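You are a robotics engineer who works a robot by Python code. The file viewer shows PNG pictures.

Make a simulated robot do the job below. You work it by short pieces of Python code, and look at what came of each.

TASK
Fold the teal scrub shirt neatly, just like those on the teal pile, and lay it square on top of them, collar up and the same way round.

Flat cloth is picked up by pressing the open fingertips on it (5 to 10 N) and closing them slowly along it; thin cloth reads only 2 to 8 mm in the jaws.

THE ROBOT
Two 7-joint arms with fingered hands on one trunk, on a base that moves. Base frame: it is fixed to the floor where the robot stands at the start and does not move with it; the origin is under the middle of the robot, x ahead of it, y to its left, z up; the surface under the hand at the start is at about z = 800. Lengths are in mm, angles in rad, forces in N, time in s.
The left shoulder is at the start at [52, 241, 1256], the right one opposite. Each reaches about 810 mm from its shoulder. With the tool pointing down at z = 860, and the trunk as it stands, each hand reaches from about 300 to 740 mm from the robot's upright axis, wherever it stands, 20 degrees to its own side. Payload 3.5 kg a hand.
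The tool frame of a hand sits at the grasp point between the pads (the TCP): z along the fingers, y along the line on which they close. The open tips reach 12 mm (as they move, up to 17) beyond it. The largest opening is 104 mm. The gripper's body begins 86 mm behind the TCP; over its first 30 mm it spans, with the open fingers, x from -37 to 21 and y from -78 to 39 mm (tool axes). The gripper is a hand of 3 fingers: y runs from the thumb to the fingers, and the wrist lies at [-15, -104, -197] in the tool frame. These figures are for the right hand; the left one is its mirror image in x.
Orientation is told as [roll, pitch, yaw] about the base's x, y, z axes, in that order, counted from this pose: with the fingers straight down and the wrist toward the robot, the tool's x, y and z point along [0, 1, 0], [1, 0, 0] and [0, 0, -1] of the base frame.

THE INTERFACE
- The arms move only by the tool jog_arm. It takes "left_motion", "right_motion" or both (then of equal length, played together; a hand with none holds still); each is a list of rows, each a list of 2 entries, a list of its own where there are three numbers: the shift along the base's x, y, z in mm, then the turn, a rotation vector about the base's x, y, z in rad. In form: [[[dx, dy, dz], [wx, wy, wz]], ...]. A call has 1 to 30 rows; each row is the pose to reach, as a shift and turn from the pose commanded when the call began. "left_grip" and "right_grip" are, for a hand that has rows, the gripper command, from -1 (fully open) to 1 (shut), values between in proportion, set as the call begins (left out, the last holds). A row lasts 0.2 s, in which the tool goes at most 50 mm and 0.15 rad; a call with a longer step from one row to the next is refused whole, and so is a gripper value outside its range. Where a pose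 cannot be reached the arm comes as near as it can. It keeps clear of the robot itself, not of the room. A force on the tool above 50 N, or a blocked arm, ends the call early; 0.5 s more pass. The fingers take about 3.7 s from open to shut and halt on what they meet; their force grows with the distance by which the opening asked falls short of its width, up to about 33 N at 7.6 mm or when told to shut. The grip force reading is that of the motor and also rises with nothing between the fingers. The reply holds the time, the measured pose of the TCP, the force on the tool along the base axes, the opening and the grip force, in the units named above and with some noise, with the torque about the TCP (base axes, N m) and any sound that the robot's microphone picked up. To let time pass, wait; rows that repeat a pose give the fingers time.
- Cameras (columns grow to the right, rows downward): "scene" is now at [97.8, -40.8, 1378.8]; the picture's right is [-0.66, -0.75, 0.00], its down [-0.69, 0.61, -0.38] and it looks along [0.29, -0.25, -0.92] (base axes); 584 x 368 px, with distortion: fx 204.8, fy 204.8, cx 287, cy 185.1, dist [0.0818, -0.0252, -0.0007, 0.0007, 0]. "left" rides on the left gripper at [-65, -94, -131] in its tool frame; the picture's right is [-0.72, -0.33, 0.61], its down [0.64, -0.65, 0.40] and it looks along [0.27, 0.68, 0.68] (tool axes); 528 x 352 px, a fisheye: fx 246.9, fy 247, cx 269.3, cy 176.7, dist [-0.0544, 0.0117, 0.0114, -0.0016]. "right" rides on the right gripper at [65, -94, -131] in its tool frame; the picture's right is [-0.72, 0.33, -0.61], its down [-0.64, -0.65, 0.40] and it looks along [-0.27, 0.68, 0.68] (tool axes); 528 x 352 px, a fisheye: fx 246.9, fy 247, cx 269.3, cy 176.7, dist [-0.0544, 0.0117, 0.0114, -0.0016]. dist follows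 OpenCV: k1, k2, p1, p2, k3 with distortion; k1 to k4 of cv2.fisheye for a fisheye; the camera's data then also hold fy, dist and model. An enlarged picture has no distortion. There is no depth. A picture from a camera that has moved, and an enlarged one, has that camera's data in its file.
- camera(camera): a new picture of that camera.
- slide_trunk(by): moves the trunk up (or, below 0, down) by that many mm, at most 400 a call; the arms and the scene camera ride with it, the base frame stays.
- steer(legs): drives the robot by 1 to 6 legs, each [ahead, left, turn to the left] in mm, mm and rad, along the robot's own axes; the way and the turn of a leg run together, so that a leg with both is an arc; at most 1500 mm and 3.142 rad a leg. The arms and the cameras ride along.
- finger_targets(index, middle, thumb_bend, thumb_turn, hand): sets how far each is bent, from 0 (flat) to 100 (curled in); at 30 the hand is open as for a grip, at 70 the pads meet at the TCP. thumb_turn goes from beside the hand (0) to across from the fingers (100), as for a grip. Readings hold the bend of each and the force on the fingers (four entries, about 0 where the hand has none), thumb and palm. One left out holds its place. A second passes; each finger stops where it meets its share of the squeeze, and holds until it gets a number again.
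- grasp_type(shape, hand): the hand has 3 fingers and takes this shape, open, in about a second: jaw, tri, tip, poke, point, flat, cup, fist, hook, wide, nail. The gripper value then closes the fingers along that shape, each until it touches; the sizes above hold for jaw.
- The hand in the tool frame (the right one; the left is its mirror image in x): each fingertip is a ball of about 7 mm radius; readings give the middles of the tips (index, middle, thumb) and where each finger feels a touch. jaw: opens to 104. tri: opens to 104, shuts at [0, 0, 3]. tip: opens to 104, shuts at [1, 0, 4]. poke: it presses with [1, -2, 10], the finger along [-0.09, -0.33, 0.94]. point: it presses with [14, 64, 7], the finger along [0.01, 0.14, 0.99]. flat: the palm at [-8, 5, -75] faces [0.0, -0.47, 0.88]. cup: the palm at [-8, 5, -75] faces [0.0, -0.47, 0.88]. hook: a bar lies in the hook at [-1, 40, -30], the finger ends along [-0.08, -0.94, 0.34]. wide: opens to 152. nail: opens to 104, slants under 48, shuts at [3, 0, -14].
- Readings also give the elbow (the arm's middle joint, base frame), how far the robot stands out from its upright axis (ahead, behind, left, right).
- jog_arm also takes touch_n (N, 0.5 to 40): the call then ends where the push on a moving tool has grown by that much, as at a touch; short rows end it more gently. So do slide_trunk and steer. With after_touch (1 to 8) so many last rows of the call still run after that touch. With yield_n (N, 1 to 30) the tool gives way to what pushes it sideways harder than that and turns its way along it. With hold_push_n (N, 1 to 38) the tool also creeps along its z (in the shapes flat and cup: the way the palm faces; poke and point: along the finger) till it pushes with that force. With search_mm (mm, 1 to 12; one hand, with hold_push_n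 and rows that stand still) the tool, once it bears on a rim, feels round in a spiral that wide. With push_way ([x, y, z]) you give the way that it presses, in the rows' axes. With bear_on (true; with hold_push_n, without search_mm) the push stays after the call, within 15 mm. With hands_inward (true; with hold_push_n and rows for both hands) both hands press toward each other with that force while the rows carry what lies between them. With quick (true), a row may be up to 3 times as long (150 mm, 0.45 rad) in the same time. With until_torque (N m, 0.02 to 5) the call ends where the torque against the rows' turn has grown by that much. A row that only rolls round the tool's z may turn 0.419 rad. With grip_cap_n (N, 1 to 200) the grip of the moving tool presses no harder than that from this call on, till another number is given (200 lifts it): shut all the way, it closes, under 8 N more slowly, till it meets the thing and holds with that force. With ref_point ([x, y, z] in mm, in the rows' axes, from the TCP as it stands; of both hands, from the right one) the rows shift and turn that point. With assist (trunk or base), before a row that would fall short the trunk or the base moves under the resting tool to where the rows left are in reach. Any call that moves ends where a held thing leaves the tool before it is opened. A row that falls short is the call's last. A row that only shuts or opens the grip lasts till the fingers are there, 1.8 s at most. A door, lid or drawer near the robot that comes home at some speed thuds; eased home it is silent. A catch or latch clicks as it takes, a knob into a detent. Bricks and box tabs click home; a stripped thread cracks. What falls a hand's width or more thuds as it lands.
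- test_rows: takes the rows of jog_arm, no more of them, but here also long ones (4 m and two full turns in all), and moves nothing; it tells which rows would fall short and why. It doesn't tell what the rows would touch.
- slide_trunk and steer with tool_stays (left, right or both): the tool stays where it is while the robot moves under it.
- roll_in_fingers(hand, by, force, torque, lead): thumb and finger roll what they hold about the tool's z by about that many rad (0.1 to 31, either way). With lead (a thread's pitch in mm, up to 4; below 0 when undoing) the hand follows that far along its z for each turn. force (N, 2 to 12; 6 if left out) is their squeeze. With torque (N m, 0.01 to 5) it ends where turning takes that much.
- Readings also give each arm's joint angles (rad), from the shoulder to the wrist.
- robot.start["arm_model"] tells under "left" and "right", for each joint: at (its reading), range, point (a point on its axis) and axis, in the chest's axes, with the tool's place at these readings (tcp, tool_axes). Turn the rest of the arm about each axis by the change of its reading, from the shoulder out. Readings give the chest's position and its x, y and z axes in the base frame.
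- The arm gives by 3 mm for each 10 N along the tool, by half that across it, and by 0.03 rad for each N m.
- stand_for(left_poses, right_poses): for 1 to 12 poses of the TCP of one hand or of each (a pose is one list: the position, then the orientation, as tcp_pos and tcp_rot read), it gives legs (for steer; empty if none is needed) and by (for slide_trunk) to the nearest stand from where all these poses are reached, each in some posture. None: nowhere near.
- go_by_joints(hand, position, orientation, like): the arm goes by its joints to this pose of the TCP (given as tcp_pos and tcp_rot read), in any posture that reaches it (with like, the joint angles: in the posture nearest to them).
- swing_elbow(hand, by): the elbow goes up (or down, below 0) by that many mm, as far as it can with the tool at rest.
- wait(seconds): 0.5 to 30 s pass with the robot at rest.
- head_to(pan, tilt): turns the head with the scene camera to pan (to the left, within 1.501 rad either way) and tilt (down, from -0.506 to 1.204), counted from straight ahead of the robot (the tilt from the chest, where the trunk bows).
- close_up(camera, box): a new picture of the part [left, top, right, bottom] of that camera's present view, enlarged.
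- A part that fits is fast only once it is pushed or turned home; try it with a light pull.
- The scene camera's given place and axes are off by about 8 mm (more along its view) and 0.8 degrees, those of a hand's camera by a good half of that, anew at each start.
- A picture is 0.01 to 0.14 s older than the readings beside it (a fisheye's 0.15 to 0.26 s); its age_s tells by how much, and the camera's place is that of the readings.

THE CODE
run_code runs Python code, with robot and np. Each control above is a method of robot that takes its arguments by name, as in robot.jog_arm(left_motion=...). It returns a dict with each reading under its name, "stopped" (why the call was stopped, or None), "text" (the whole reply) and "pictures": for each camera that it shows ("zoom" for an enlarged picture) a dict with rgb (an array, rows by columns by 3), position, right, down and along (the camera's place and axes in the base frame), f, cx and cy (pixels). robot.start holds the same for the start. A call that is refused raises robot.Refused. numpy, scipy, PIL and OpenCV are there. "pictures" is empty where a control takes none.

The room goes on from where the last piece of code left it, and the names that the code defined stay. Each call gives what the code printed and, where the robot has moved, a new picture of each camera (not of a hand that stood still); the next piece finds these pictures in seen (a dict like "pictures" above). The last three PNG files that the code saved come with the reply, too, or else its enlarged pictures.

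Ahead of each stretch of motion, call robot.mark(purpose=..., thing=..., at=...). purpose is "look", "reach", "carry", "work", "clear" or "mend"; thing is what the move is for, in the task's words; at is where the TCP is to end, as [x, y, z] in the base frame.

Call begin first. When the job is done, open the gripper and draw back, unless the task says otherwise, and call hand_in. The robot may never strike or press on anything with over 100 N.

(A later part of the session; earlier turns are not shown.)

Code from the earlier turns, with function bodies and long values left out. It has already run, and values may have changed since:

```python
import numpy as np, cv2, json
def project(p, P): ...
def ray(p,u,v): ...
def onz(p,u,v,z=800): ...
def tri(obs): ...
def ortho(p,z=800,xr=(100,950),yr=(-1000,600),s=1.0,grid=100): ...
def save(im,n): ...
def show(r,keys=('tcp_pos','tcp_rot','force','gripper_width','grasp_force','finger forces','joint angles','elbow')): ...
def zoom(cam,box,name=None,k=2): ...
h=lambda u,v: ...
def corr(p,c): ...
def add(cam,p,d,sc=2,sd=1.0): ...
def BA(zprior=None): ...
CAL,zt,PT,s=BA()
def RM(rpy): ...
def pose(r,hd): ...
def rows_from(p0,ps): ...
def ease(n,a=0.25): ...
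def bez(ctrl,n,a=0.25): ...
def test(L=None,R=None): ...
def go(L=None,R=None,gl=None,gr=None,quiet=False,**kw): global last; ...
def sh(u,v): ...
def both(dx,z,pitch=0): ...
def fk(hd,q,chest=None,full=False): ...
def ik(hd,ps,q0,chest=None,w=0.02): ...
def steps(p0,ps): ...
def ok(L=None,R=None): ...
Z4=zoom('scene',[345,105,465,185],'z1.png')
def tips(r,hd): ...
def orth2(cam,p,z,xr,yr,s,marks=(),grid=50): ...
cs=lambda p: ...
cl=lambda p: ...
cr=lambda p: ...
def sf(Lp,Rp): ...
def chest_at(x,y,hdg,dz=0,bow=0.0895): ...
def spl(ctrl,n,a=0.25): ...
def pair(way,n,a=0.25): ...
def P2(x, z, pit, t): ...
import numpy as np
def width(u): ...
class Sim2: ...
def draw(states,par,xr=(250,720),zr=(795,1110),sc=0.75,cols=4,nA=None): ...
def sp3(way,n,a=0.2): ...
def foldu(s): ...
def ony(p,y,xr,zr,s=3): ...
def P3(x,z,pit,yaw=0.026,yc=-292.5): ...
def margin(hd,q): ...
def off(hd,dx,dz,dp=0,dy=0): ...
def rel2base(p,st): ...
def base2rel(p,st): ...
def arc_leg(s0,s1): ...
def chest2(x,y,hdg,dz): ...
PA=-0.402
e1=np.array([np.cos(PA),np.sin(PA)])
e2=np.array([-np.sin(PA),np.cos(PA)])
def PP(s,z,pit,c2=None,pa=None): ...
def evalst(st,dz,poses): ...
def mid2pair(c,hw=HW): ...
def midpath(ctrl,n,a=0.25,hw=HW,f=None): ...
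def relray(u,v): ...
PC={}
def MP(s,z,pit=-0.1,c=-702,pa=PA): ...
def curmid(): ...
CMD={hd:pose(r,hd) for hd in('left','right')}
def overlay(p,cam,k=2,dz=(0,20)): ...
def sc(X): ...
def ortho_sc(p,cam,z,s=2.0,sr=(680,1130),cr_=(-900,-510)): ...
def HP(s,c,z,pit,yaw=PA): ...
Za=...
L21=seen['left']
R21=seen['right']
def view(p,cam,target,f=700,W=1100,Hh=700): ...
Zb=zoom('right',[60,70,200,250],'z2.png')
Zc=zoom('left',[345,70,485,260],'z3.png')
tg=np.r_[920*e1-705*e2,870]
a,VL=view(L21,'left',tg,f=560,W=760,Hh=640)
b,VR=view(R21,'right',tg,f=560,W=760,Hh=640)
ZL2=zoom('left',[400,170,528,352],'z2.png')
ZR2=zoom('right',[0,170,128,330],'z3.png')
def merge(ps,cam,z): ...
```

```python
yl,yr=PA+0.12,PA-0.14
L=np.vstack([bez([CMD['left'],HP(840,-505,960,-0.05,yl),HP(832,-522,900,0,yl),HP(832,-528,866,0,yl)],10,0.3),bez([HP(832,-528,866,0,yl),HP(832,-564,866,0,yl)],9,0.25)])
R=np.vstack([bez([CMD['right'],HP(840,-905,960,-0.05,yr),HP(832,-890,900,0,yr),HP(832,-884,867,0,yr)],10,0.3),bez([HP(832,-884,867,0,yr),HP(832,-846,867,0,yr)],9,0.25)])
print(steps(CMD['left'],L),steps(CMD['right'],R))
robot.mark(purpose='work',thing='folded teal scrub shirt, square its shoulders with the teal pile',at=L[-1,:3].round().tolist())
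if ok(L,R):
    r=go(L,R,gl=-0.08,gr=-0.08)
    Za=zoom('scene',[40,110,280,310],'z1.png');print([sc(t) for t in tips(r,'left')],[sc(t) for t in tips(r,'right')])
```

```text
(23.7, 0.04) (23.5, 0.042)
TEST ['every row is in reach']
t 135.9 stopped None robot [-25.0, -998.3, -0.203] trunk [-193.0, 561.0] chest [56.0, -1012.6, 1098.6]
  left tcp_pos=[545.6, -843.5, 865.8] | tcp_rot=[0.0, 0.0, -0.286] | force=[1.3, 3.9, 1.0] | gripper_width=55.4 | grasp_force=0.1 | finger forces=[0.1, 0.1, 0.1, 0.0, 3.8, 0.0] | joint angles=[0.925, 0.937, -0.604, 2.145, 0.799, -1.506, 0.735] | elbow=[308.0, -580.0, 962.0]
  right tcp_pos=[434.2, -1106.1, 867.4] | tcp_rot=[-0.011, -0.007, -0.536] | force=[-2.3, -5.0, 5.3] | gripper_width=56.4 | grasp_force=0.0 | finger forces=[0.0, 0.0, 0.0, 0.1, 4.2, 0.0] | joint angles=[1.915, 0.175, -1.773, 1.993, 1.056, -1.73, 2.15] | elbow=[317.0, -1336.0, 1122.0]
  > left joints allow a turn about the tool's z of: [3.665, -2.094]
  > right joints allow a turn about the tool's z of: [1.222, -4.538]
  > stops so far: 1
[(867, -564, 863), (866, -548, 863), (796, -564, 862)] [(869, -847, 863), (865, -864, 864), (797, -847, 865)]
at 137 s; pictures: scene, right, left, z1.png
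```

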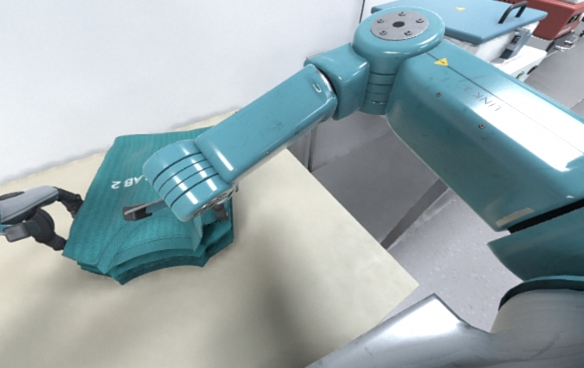

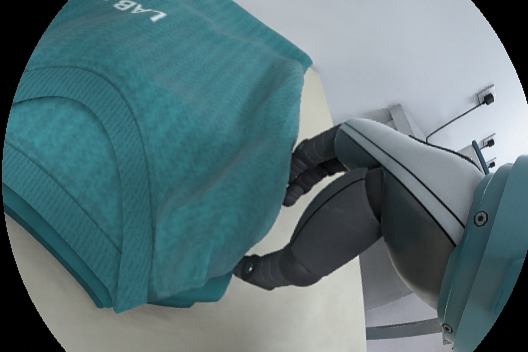

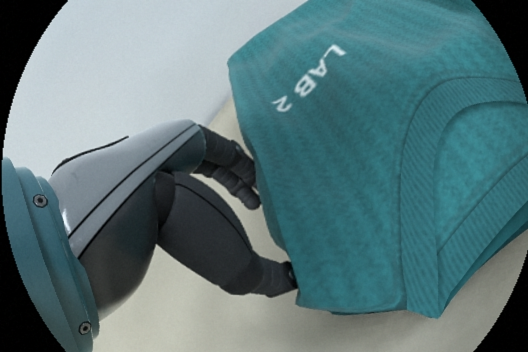

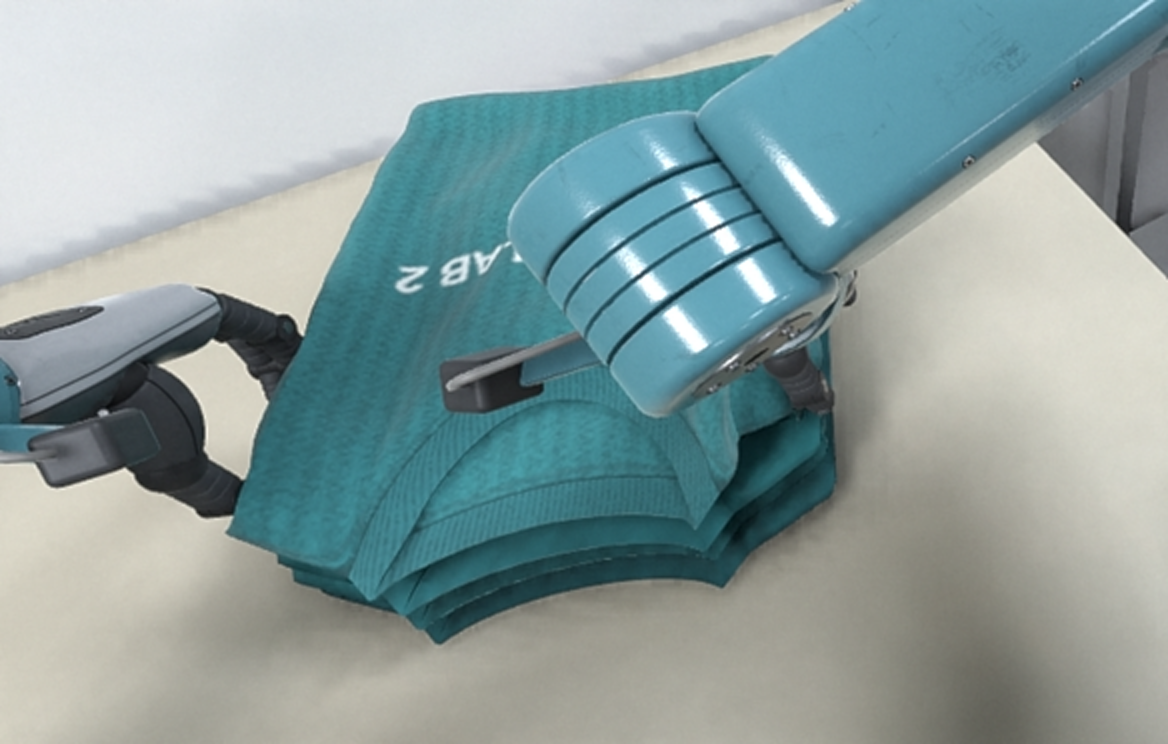

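```python
a=HP(900,-440,1000,-0.2);b=HP(900,-970,1000,-0.2)
L=np.vstack([bez([CMD['left'],HP(832,-535,868,0,yl)],5,0.3),bez([HP(832,-535,868,0,yl),HP(835,-505,880,0,yl),HP(860,-480,950,-0.1,yl),a],9,0.3)])
R=np.vstack([bez([CMD['right'],HP(832,-876,869,0,yr)],5,0.3),bez([HP(832,-876,869,0,yr),HP(835,-905,880,0,yr),HP(860,-930,950,-0.1,yr),b],9,0.3)])
print(steps(CMD['left'],L),steps(CMD['right'],R))
robot.mark(purpose='clear',thing='folded teal scrub shirt on the teal pile',at=a[:3].round().tolist())
if ok(L,R):
    r=go(L,R)
    Za=zoom('scene',[50,110,270,310],'z1.png')
```

```text
(25.6, 0.042) (25.4, 0.045)
TEST ['every row is in reach']
t 140.7 stopped None robot [-25.0, -998.3, -0.203] trunk [-193.0, 561.0] chest [56.1, -1012.4, 1099.2]
  left tcp_pos=[656.4, -757.2, 999.3] | tcp_rot=[-0.003, -0.199, -0.4] | force=[-0.1, -0.7, -0.1] | gripper_width=56.1 | grasp_force=0.0 | finger forces=[0.0, 0.0, 0.0, 0.0, 0.0, 0.0] | joint angles=[1.201, 0.984, -0.435, 1.7, 1.096, -1.367, 0.194] | elbow=[330.0, -573.0, 1016.0]
  right tcp_pos=[449.0, -1245.1, 999.3] | tcp_rot=[-0.007, -0.202, -0.401] | force=[0.6, 1.6, 0.5] | gripper_width=56.8 | grasp_force=0.1 | finger forces=[0.0, 0.0, 0.0, 0.0, 0.0, 0.1] | joint angles=[2.185, 0.693, -1.684, 2.26, 1.047, -1.648, 1.737] | elbow=[221.0, -1466.0, 1185.0]
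  > left joints allow a turn about the tool's z of: [1.571, -2.793]
  > right joints allow a turn about the tool's z of: [1.92, -4.363]
  > stops so far: 1
at 141 s; pictures: scene, right, left, z1.png
```

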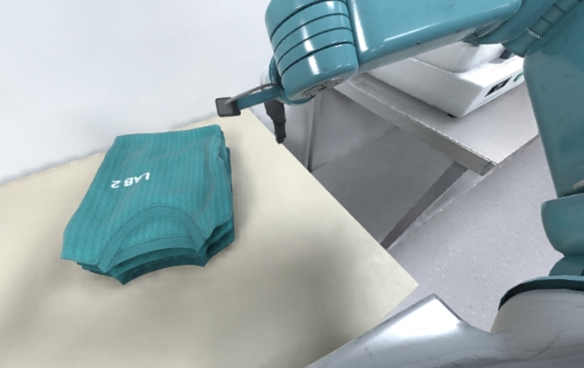

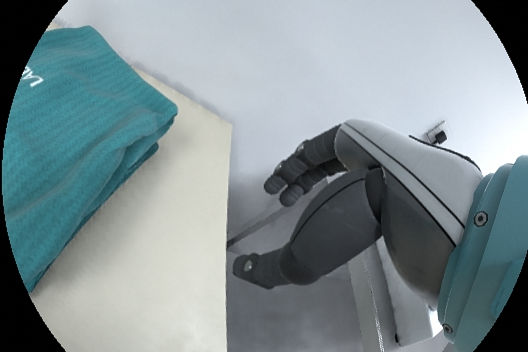

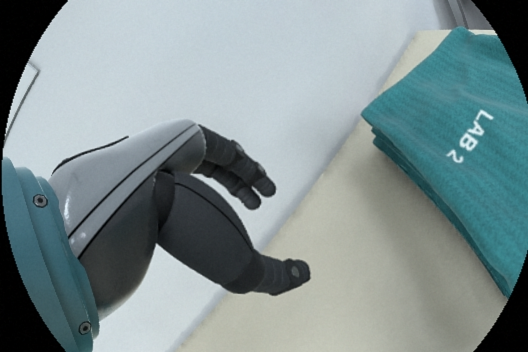

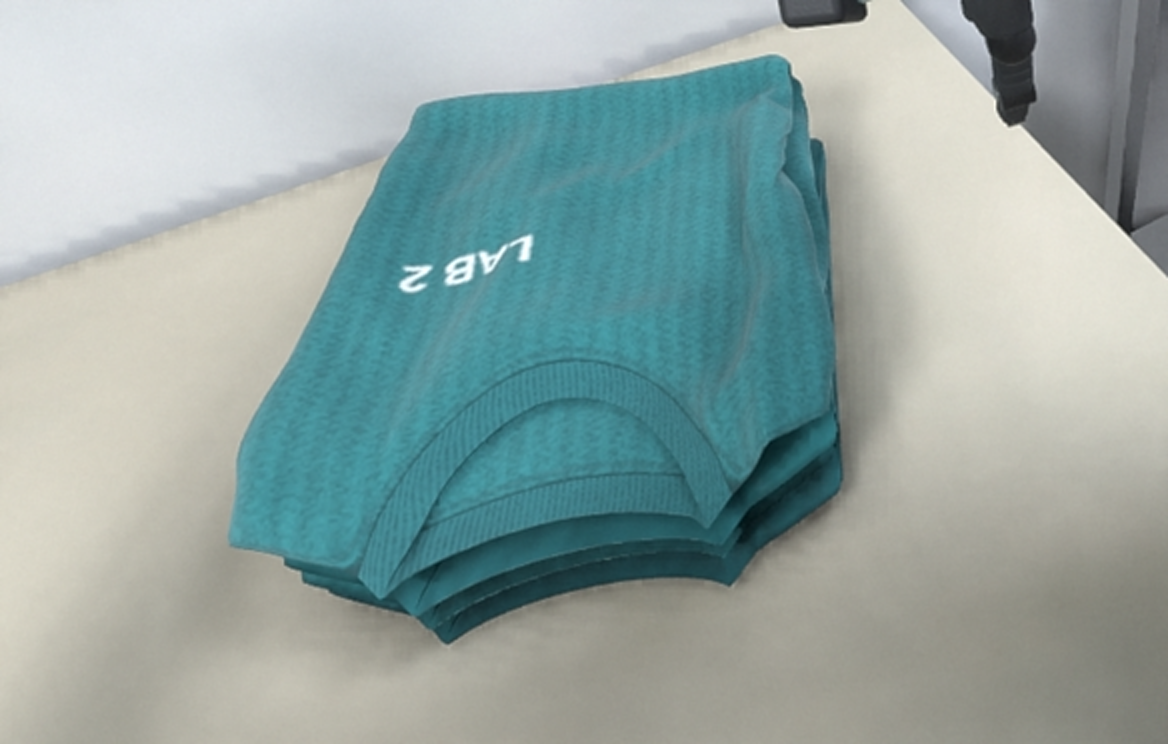

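```python
S22=seen['scene'];L22=seen['left'];R22=seen['right']
Zb=zoom('right',[60,70,200,250]);Zc=zoom('left',[345,70,485,260]);ZL2=zoom('left',[400,170,528,352]);ZR2=zoom('right',[10,180,260,352],'z2.png')
save(np.hstack([merge([L22,Zc,ZL2],'left',874),merge([R22,Zb,ZR2],'right',874)]),'o1.png')
save(np.hstack([ortho_sc(Za,'scene',878,1.5),ortho_sc(Z4,'scene',851,1.5)]),'o2.png')
print('pile bottom tips',sc(onz(cs(Za),*h(448,644),802)),sc(onz(cs(Za),*h(731,586),802)))
for n,uv in dict(Lc=(381,598),Rc=(706,528),Lsh=(230,546),Rsh=(832,412)).items(): print(n,[sc(onz(cs(Za),*h(*uv),z)) for z in(865,875)])
```

```text
pile bottom tips (727, -632, 802) (726, -778, 802)
Lc [(732, -637, 865), (727, -644, 875)]
Rc [(733, -785, 865), (728, -788, 875)]
Lsh [(774, -557, 865), (769, -566, 875)]
Rsh [(785, -849, 865), (779, -851, 875)]
at 141 s; pictures: z2.png, o1.png, o2.png
```

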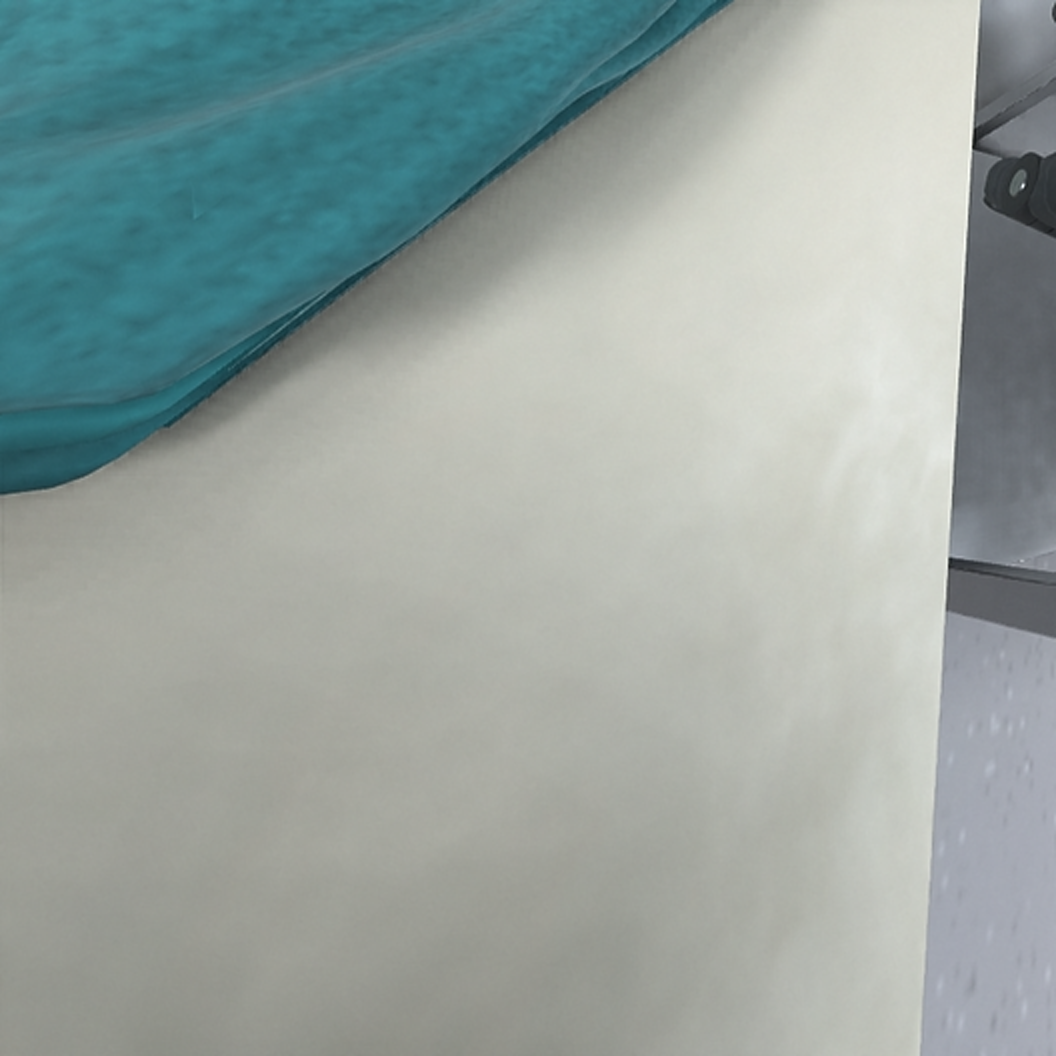

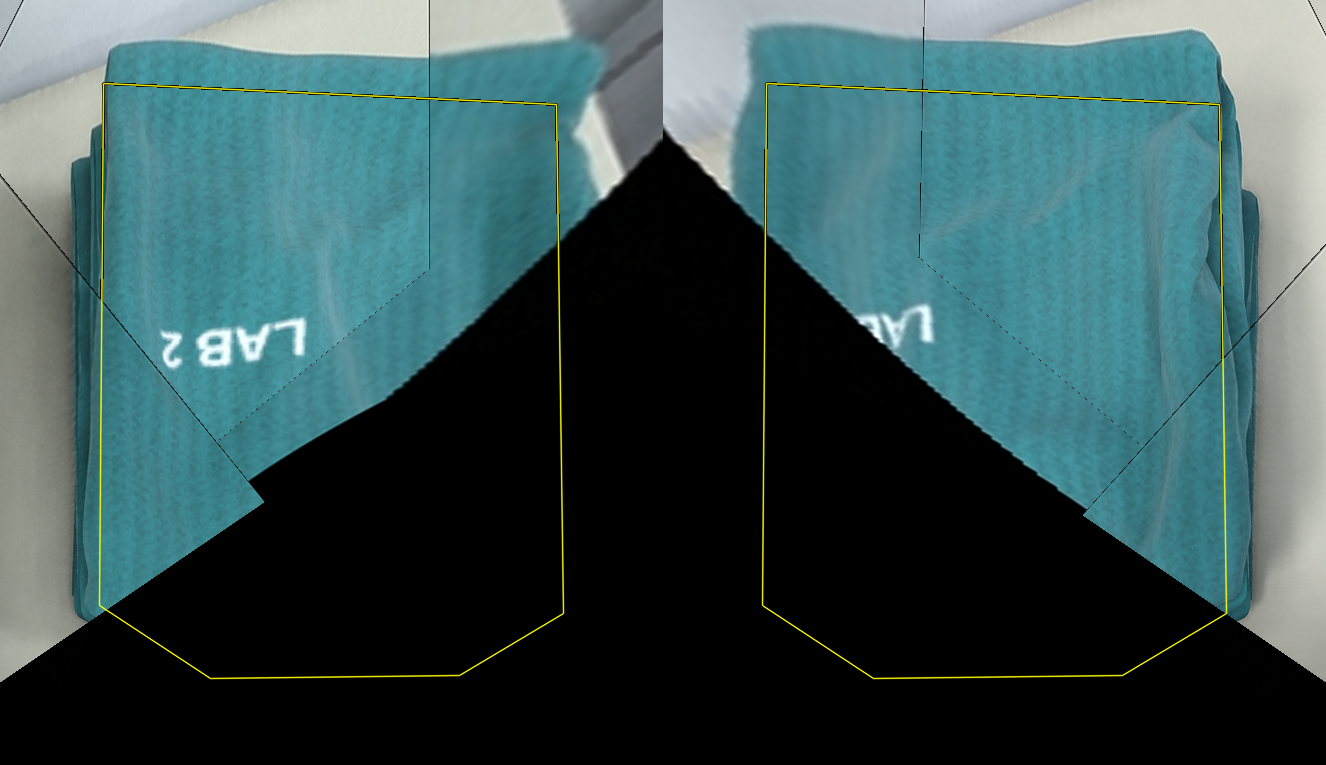

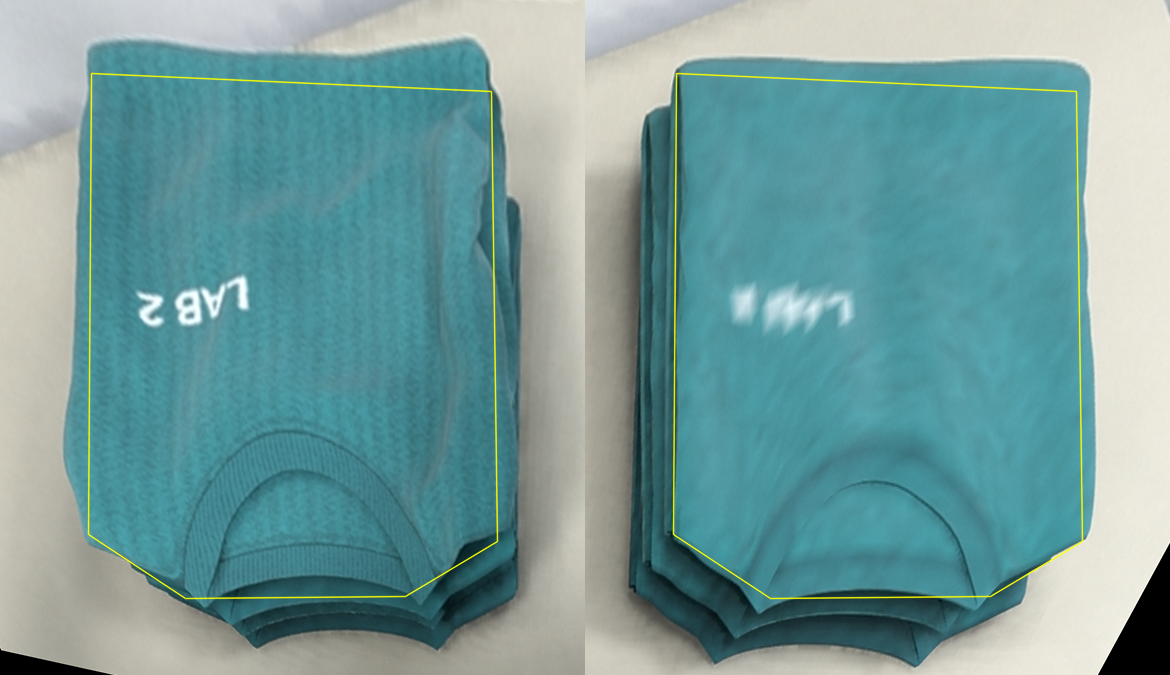

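```python
a=HP(890,-410,1035,-0.28);b=HP(900,-995,1035,-0.28)
L=bez([CMD['left'],a],9,0.3);R=bez([CMD['right'],b],9,0.3)
robot.mark(purpose='clear',thing='folded teal scrub shirt on the teal pile',at=a[:3].round().tolist())
if ok(L,R):
    r=go(L,R,gl=-1,gr=-1)
    Za=zoom('scene',[50,110,270,310],'z1.png')
```

```text
TEST ['every row is in reach']
t 143.0 stopped None robot [-25.0, -998.3, -0.203] trunk [-193.0, 561.0] chest [56.2, -1012.4, 1099.0]
  left tcp_pos=[658.9, -725.6, 1034.0] | tcp_rot=[-0.009, -0.278, -0.4] | force=[0.5, -0.6, -0.5] | gripper_width=97.0 | grasp_force=0.0 | finger forces=[0.0, 0.1, 0.0, 0.1, 0.0, 0.0] | joint angles=[1.203, 1.047, -0.356, 1.67, 1.173, -1.332, 0.117] | elbow=[319.0, -559.0, 1027.0]
  right tcp_pos=[439.0, -1268.1, 1033.9] | tcp_rot=[-0.007, -0.281, -0.396] | force=[1.2, 1.0, 0.0] | gripper_width=96.4 | grasp_force=0.2 | finger forces=[0.1, 0.0, 0.0, 0.0, 0.0, 0.0] | joint angles=[2.267, 0.787, -1.665, 2.327, 1.054, -1.656, 1.689] | elbow=[193.0, -1483.0, 1197.0]
  > left joints allow a turn about the tool's z of: [1.571, -2.793]
  > right joints allow a turn about the tool's z of: [1.92, -4.363]
  > stops so far: 1
at 144 s; pictures: scene, right, left, z1.png
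```

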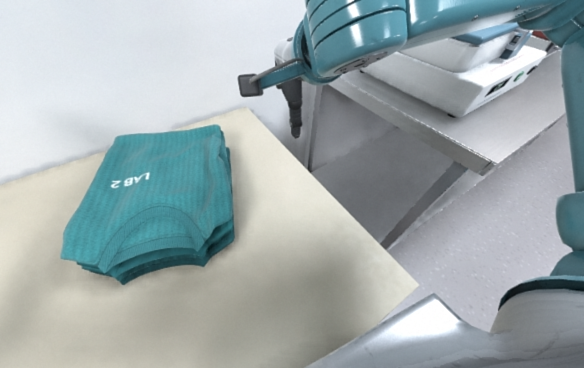

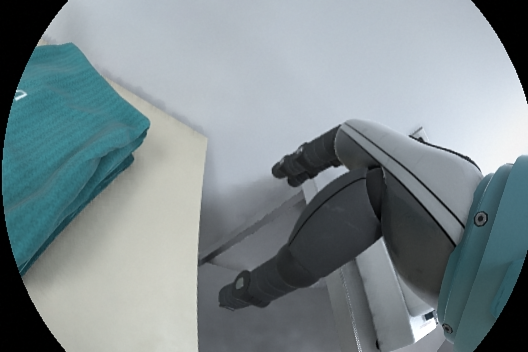

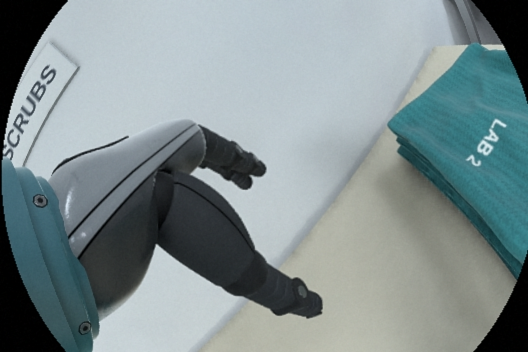

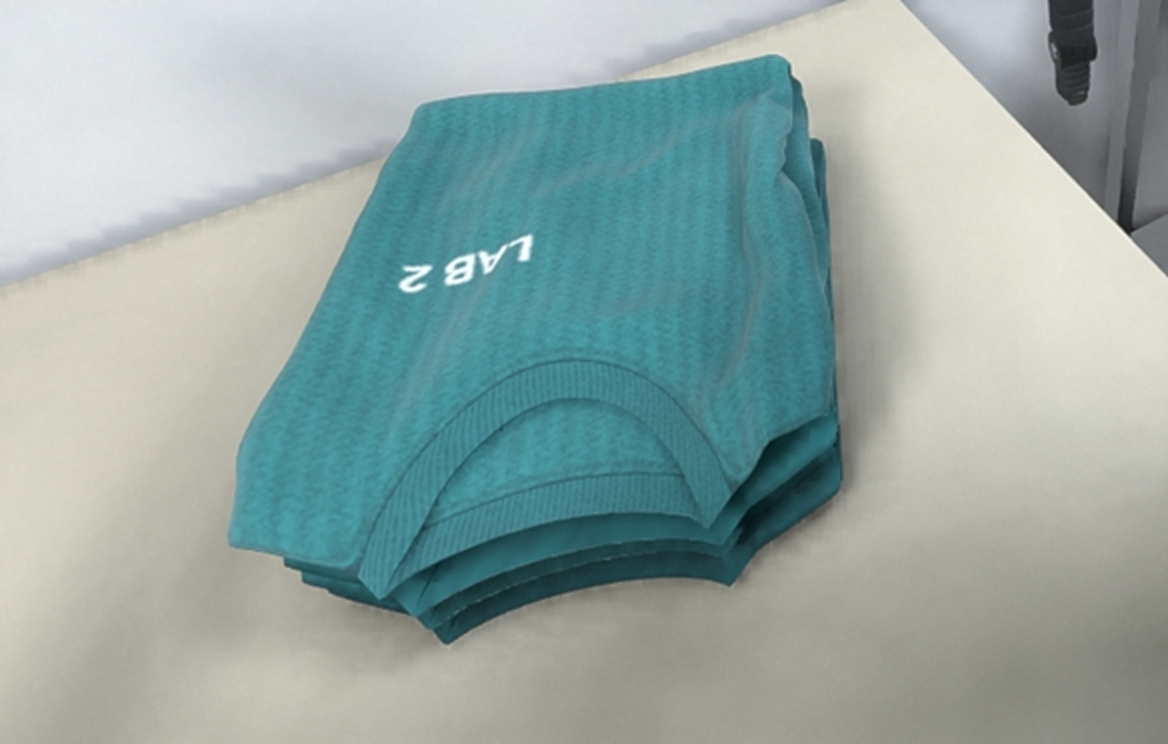

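Request:
hand_in()

```text
Handed in.
```

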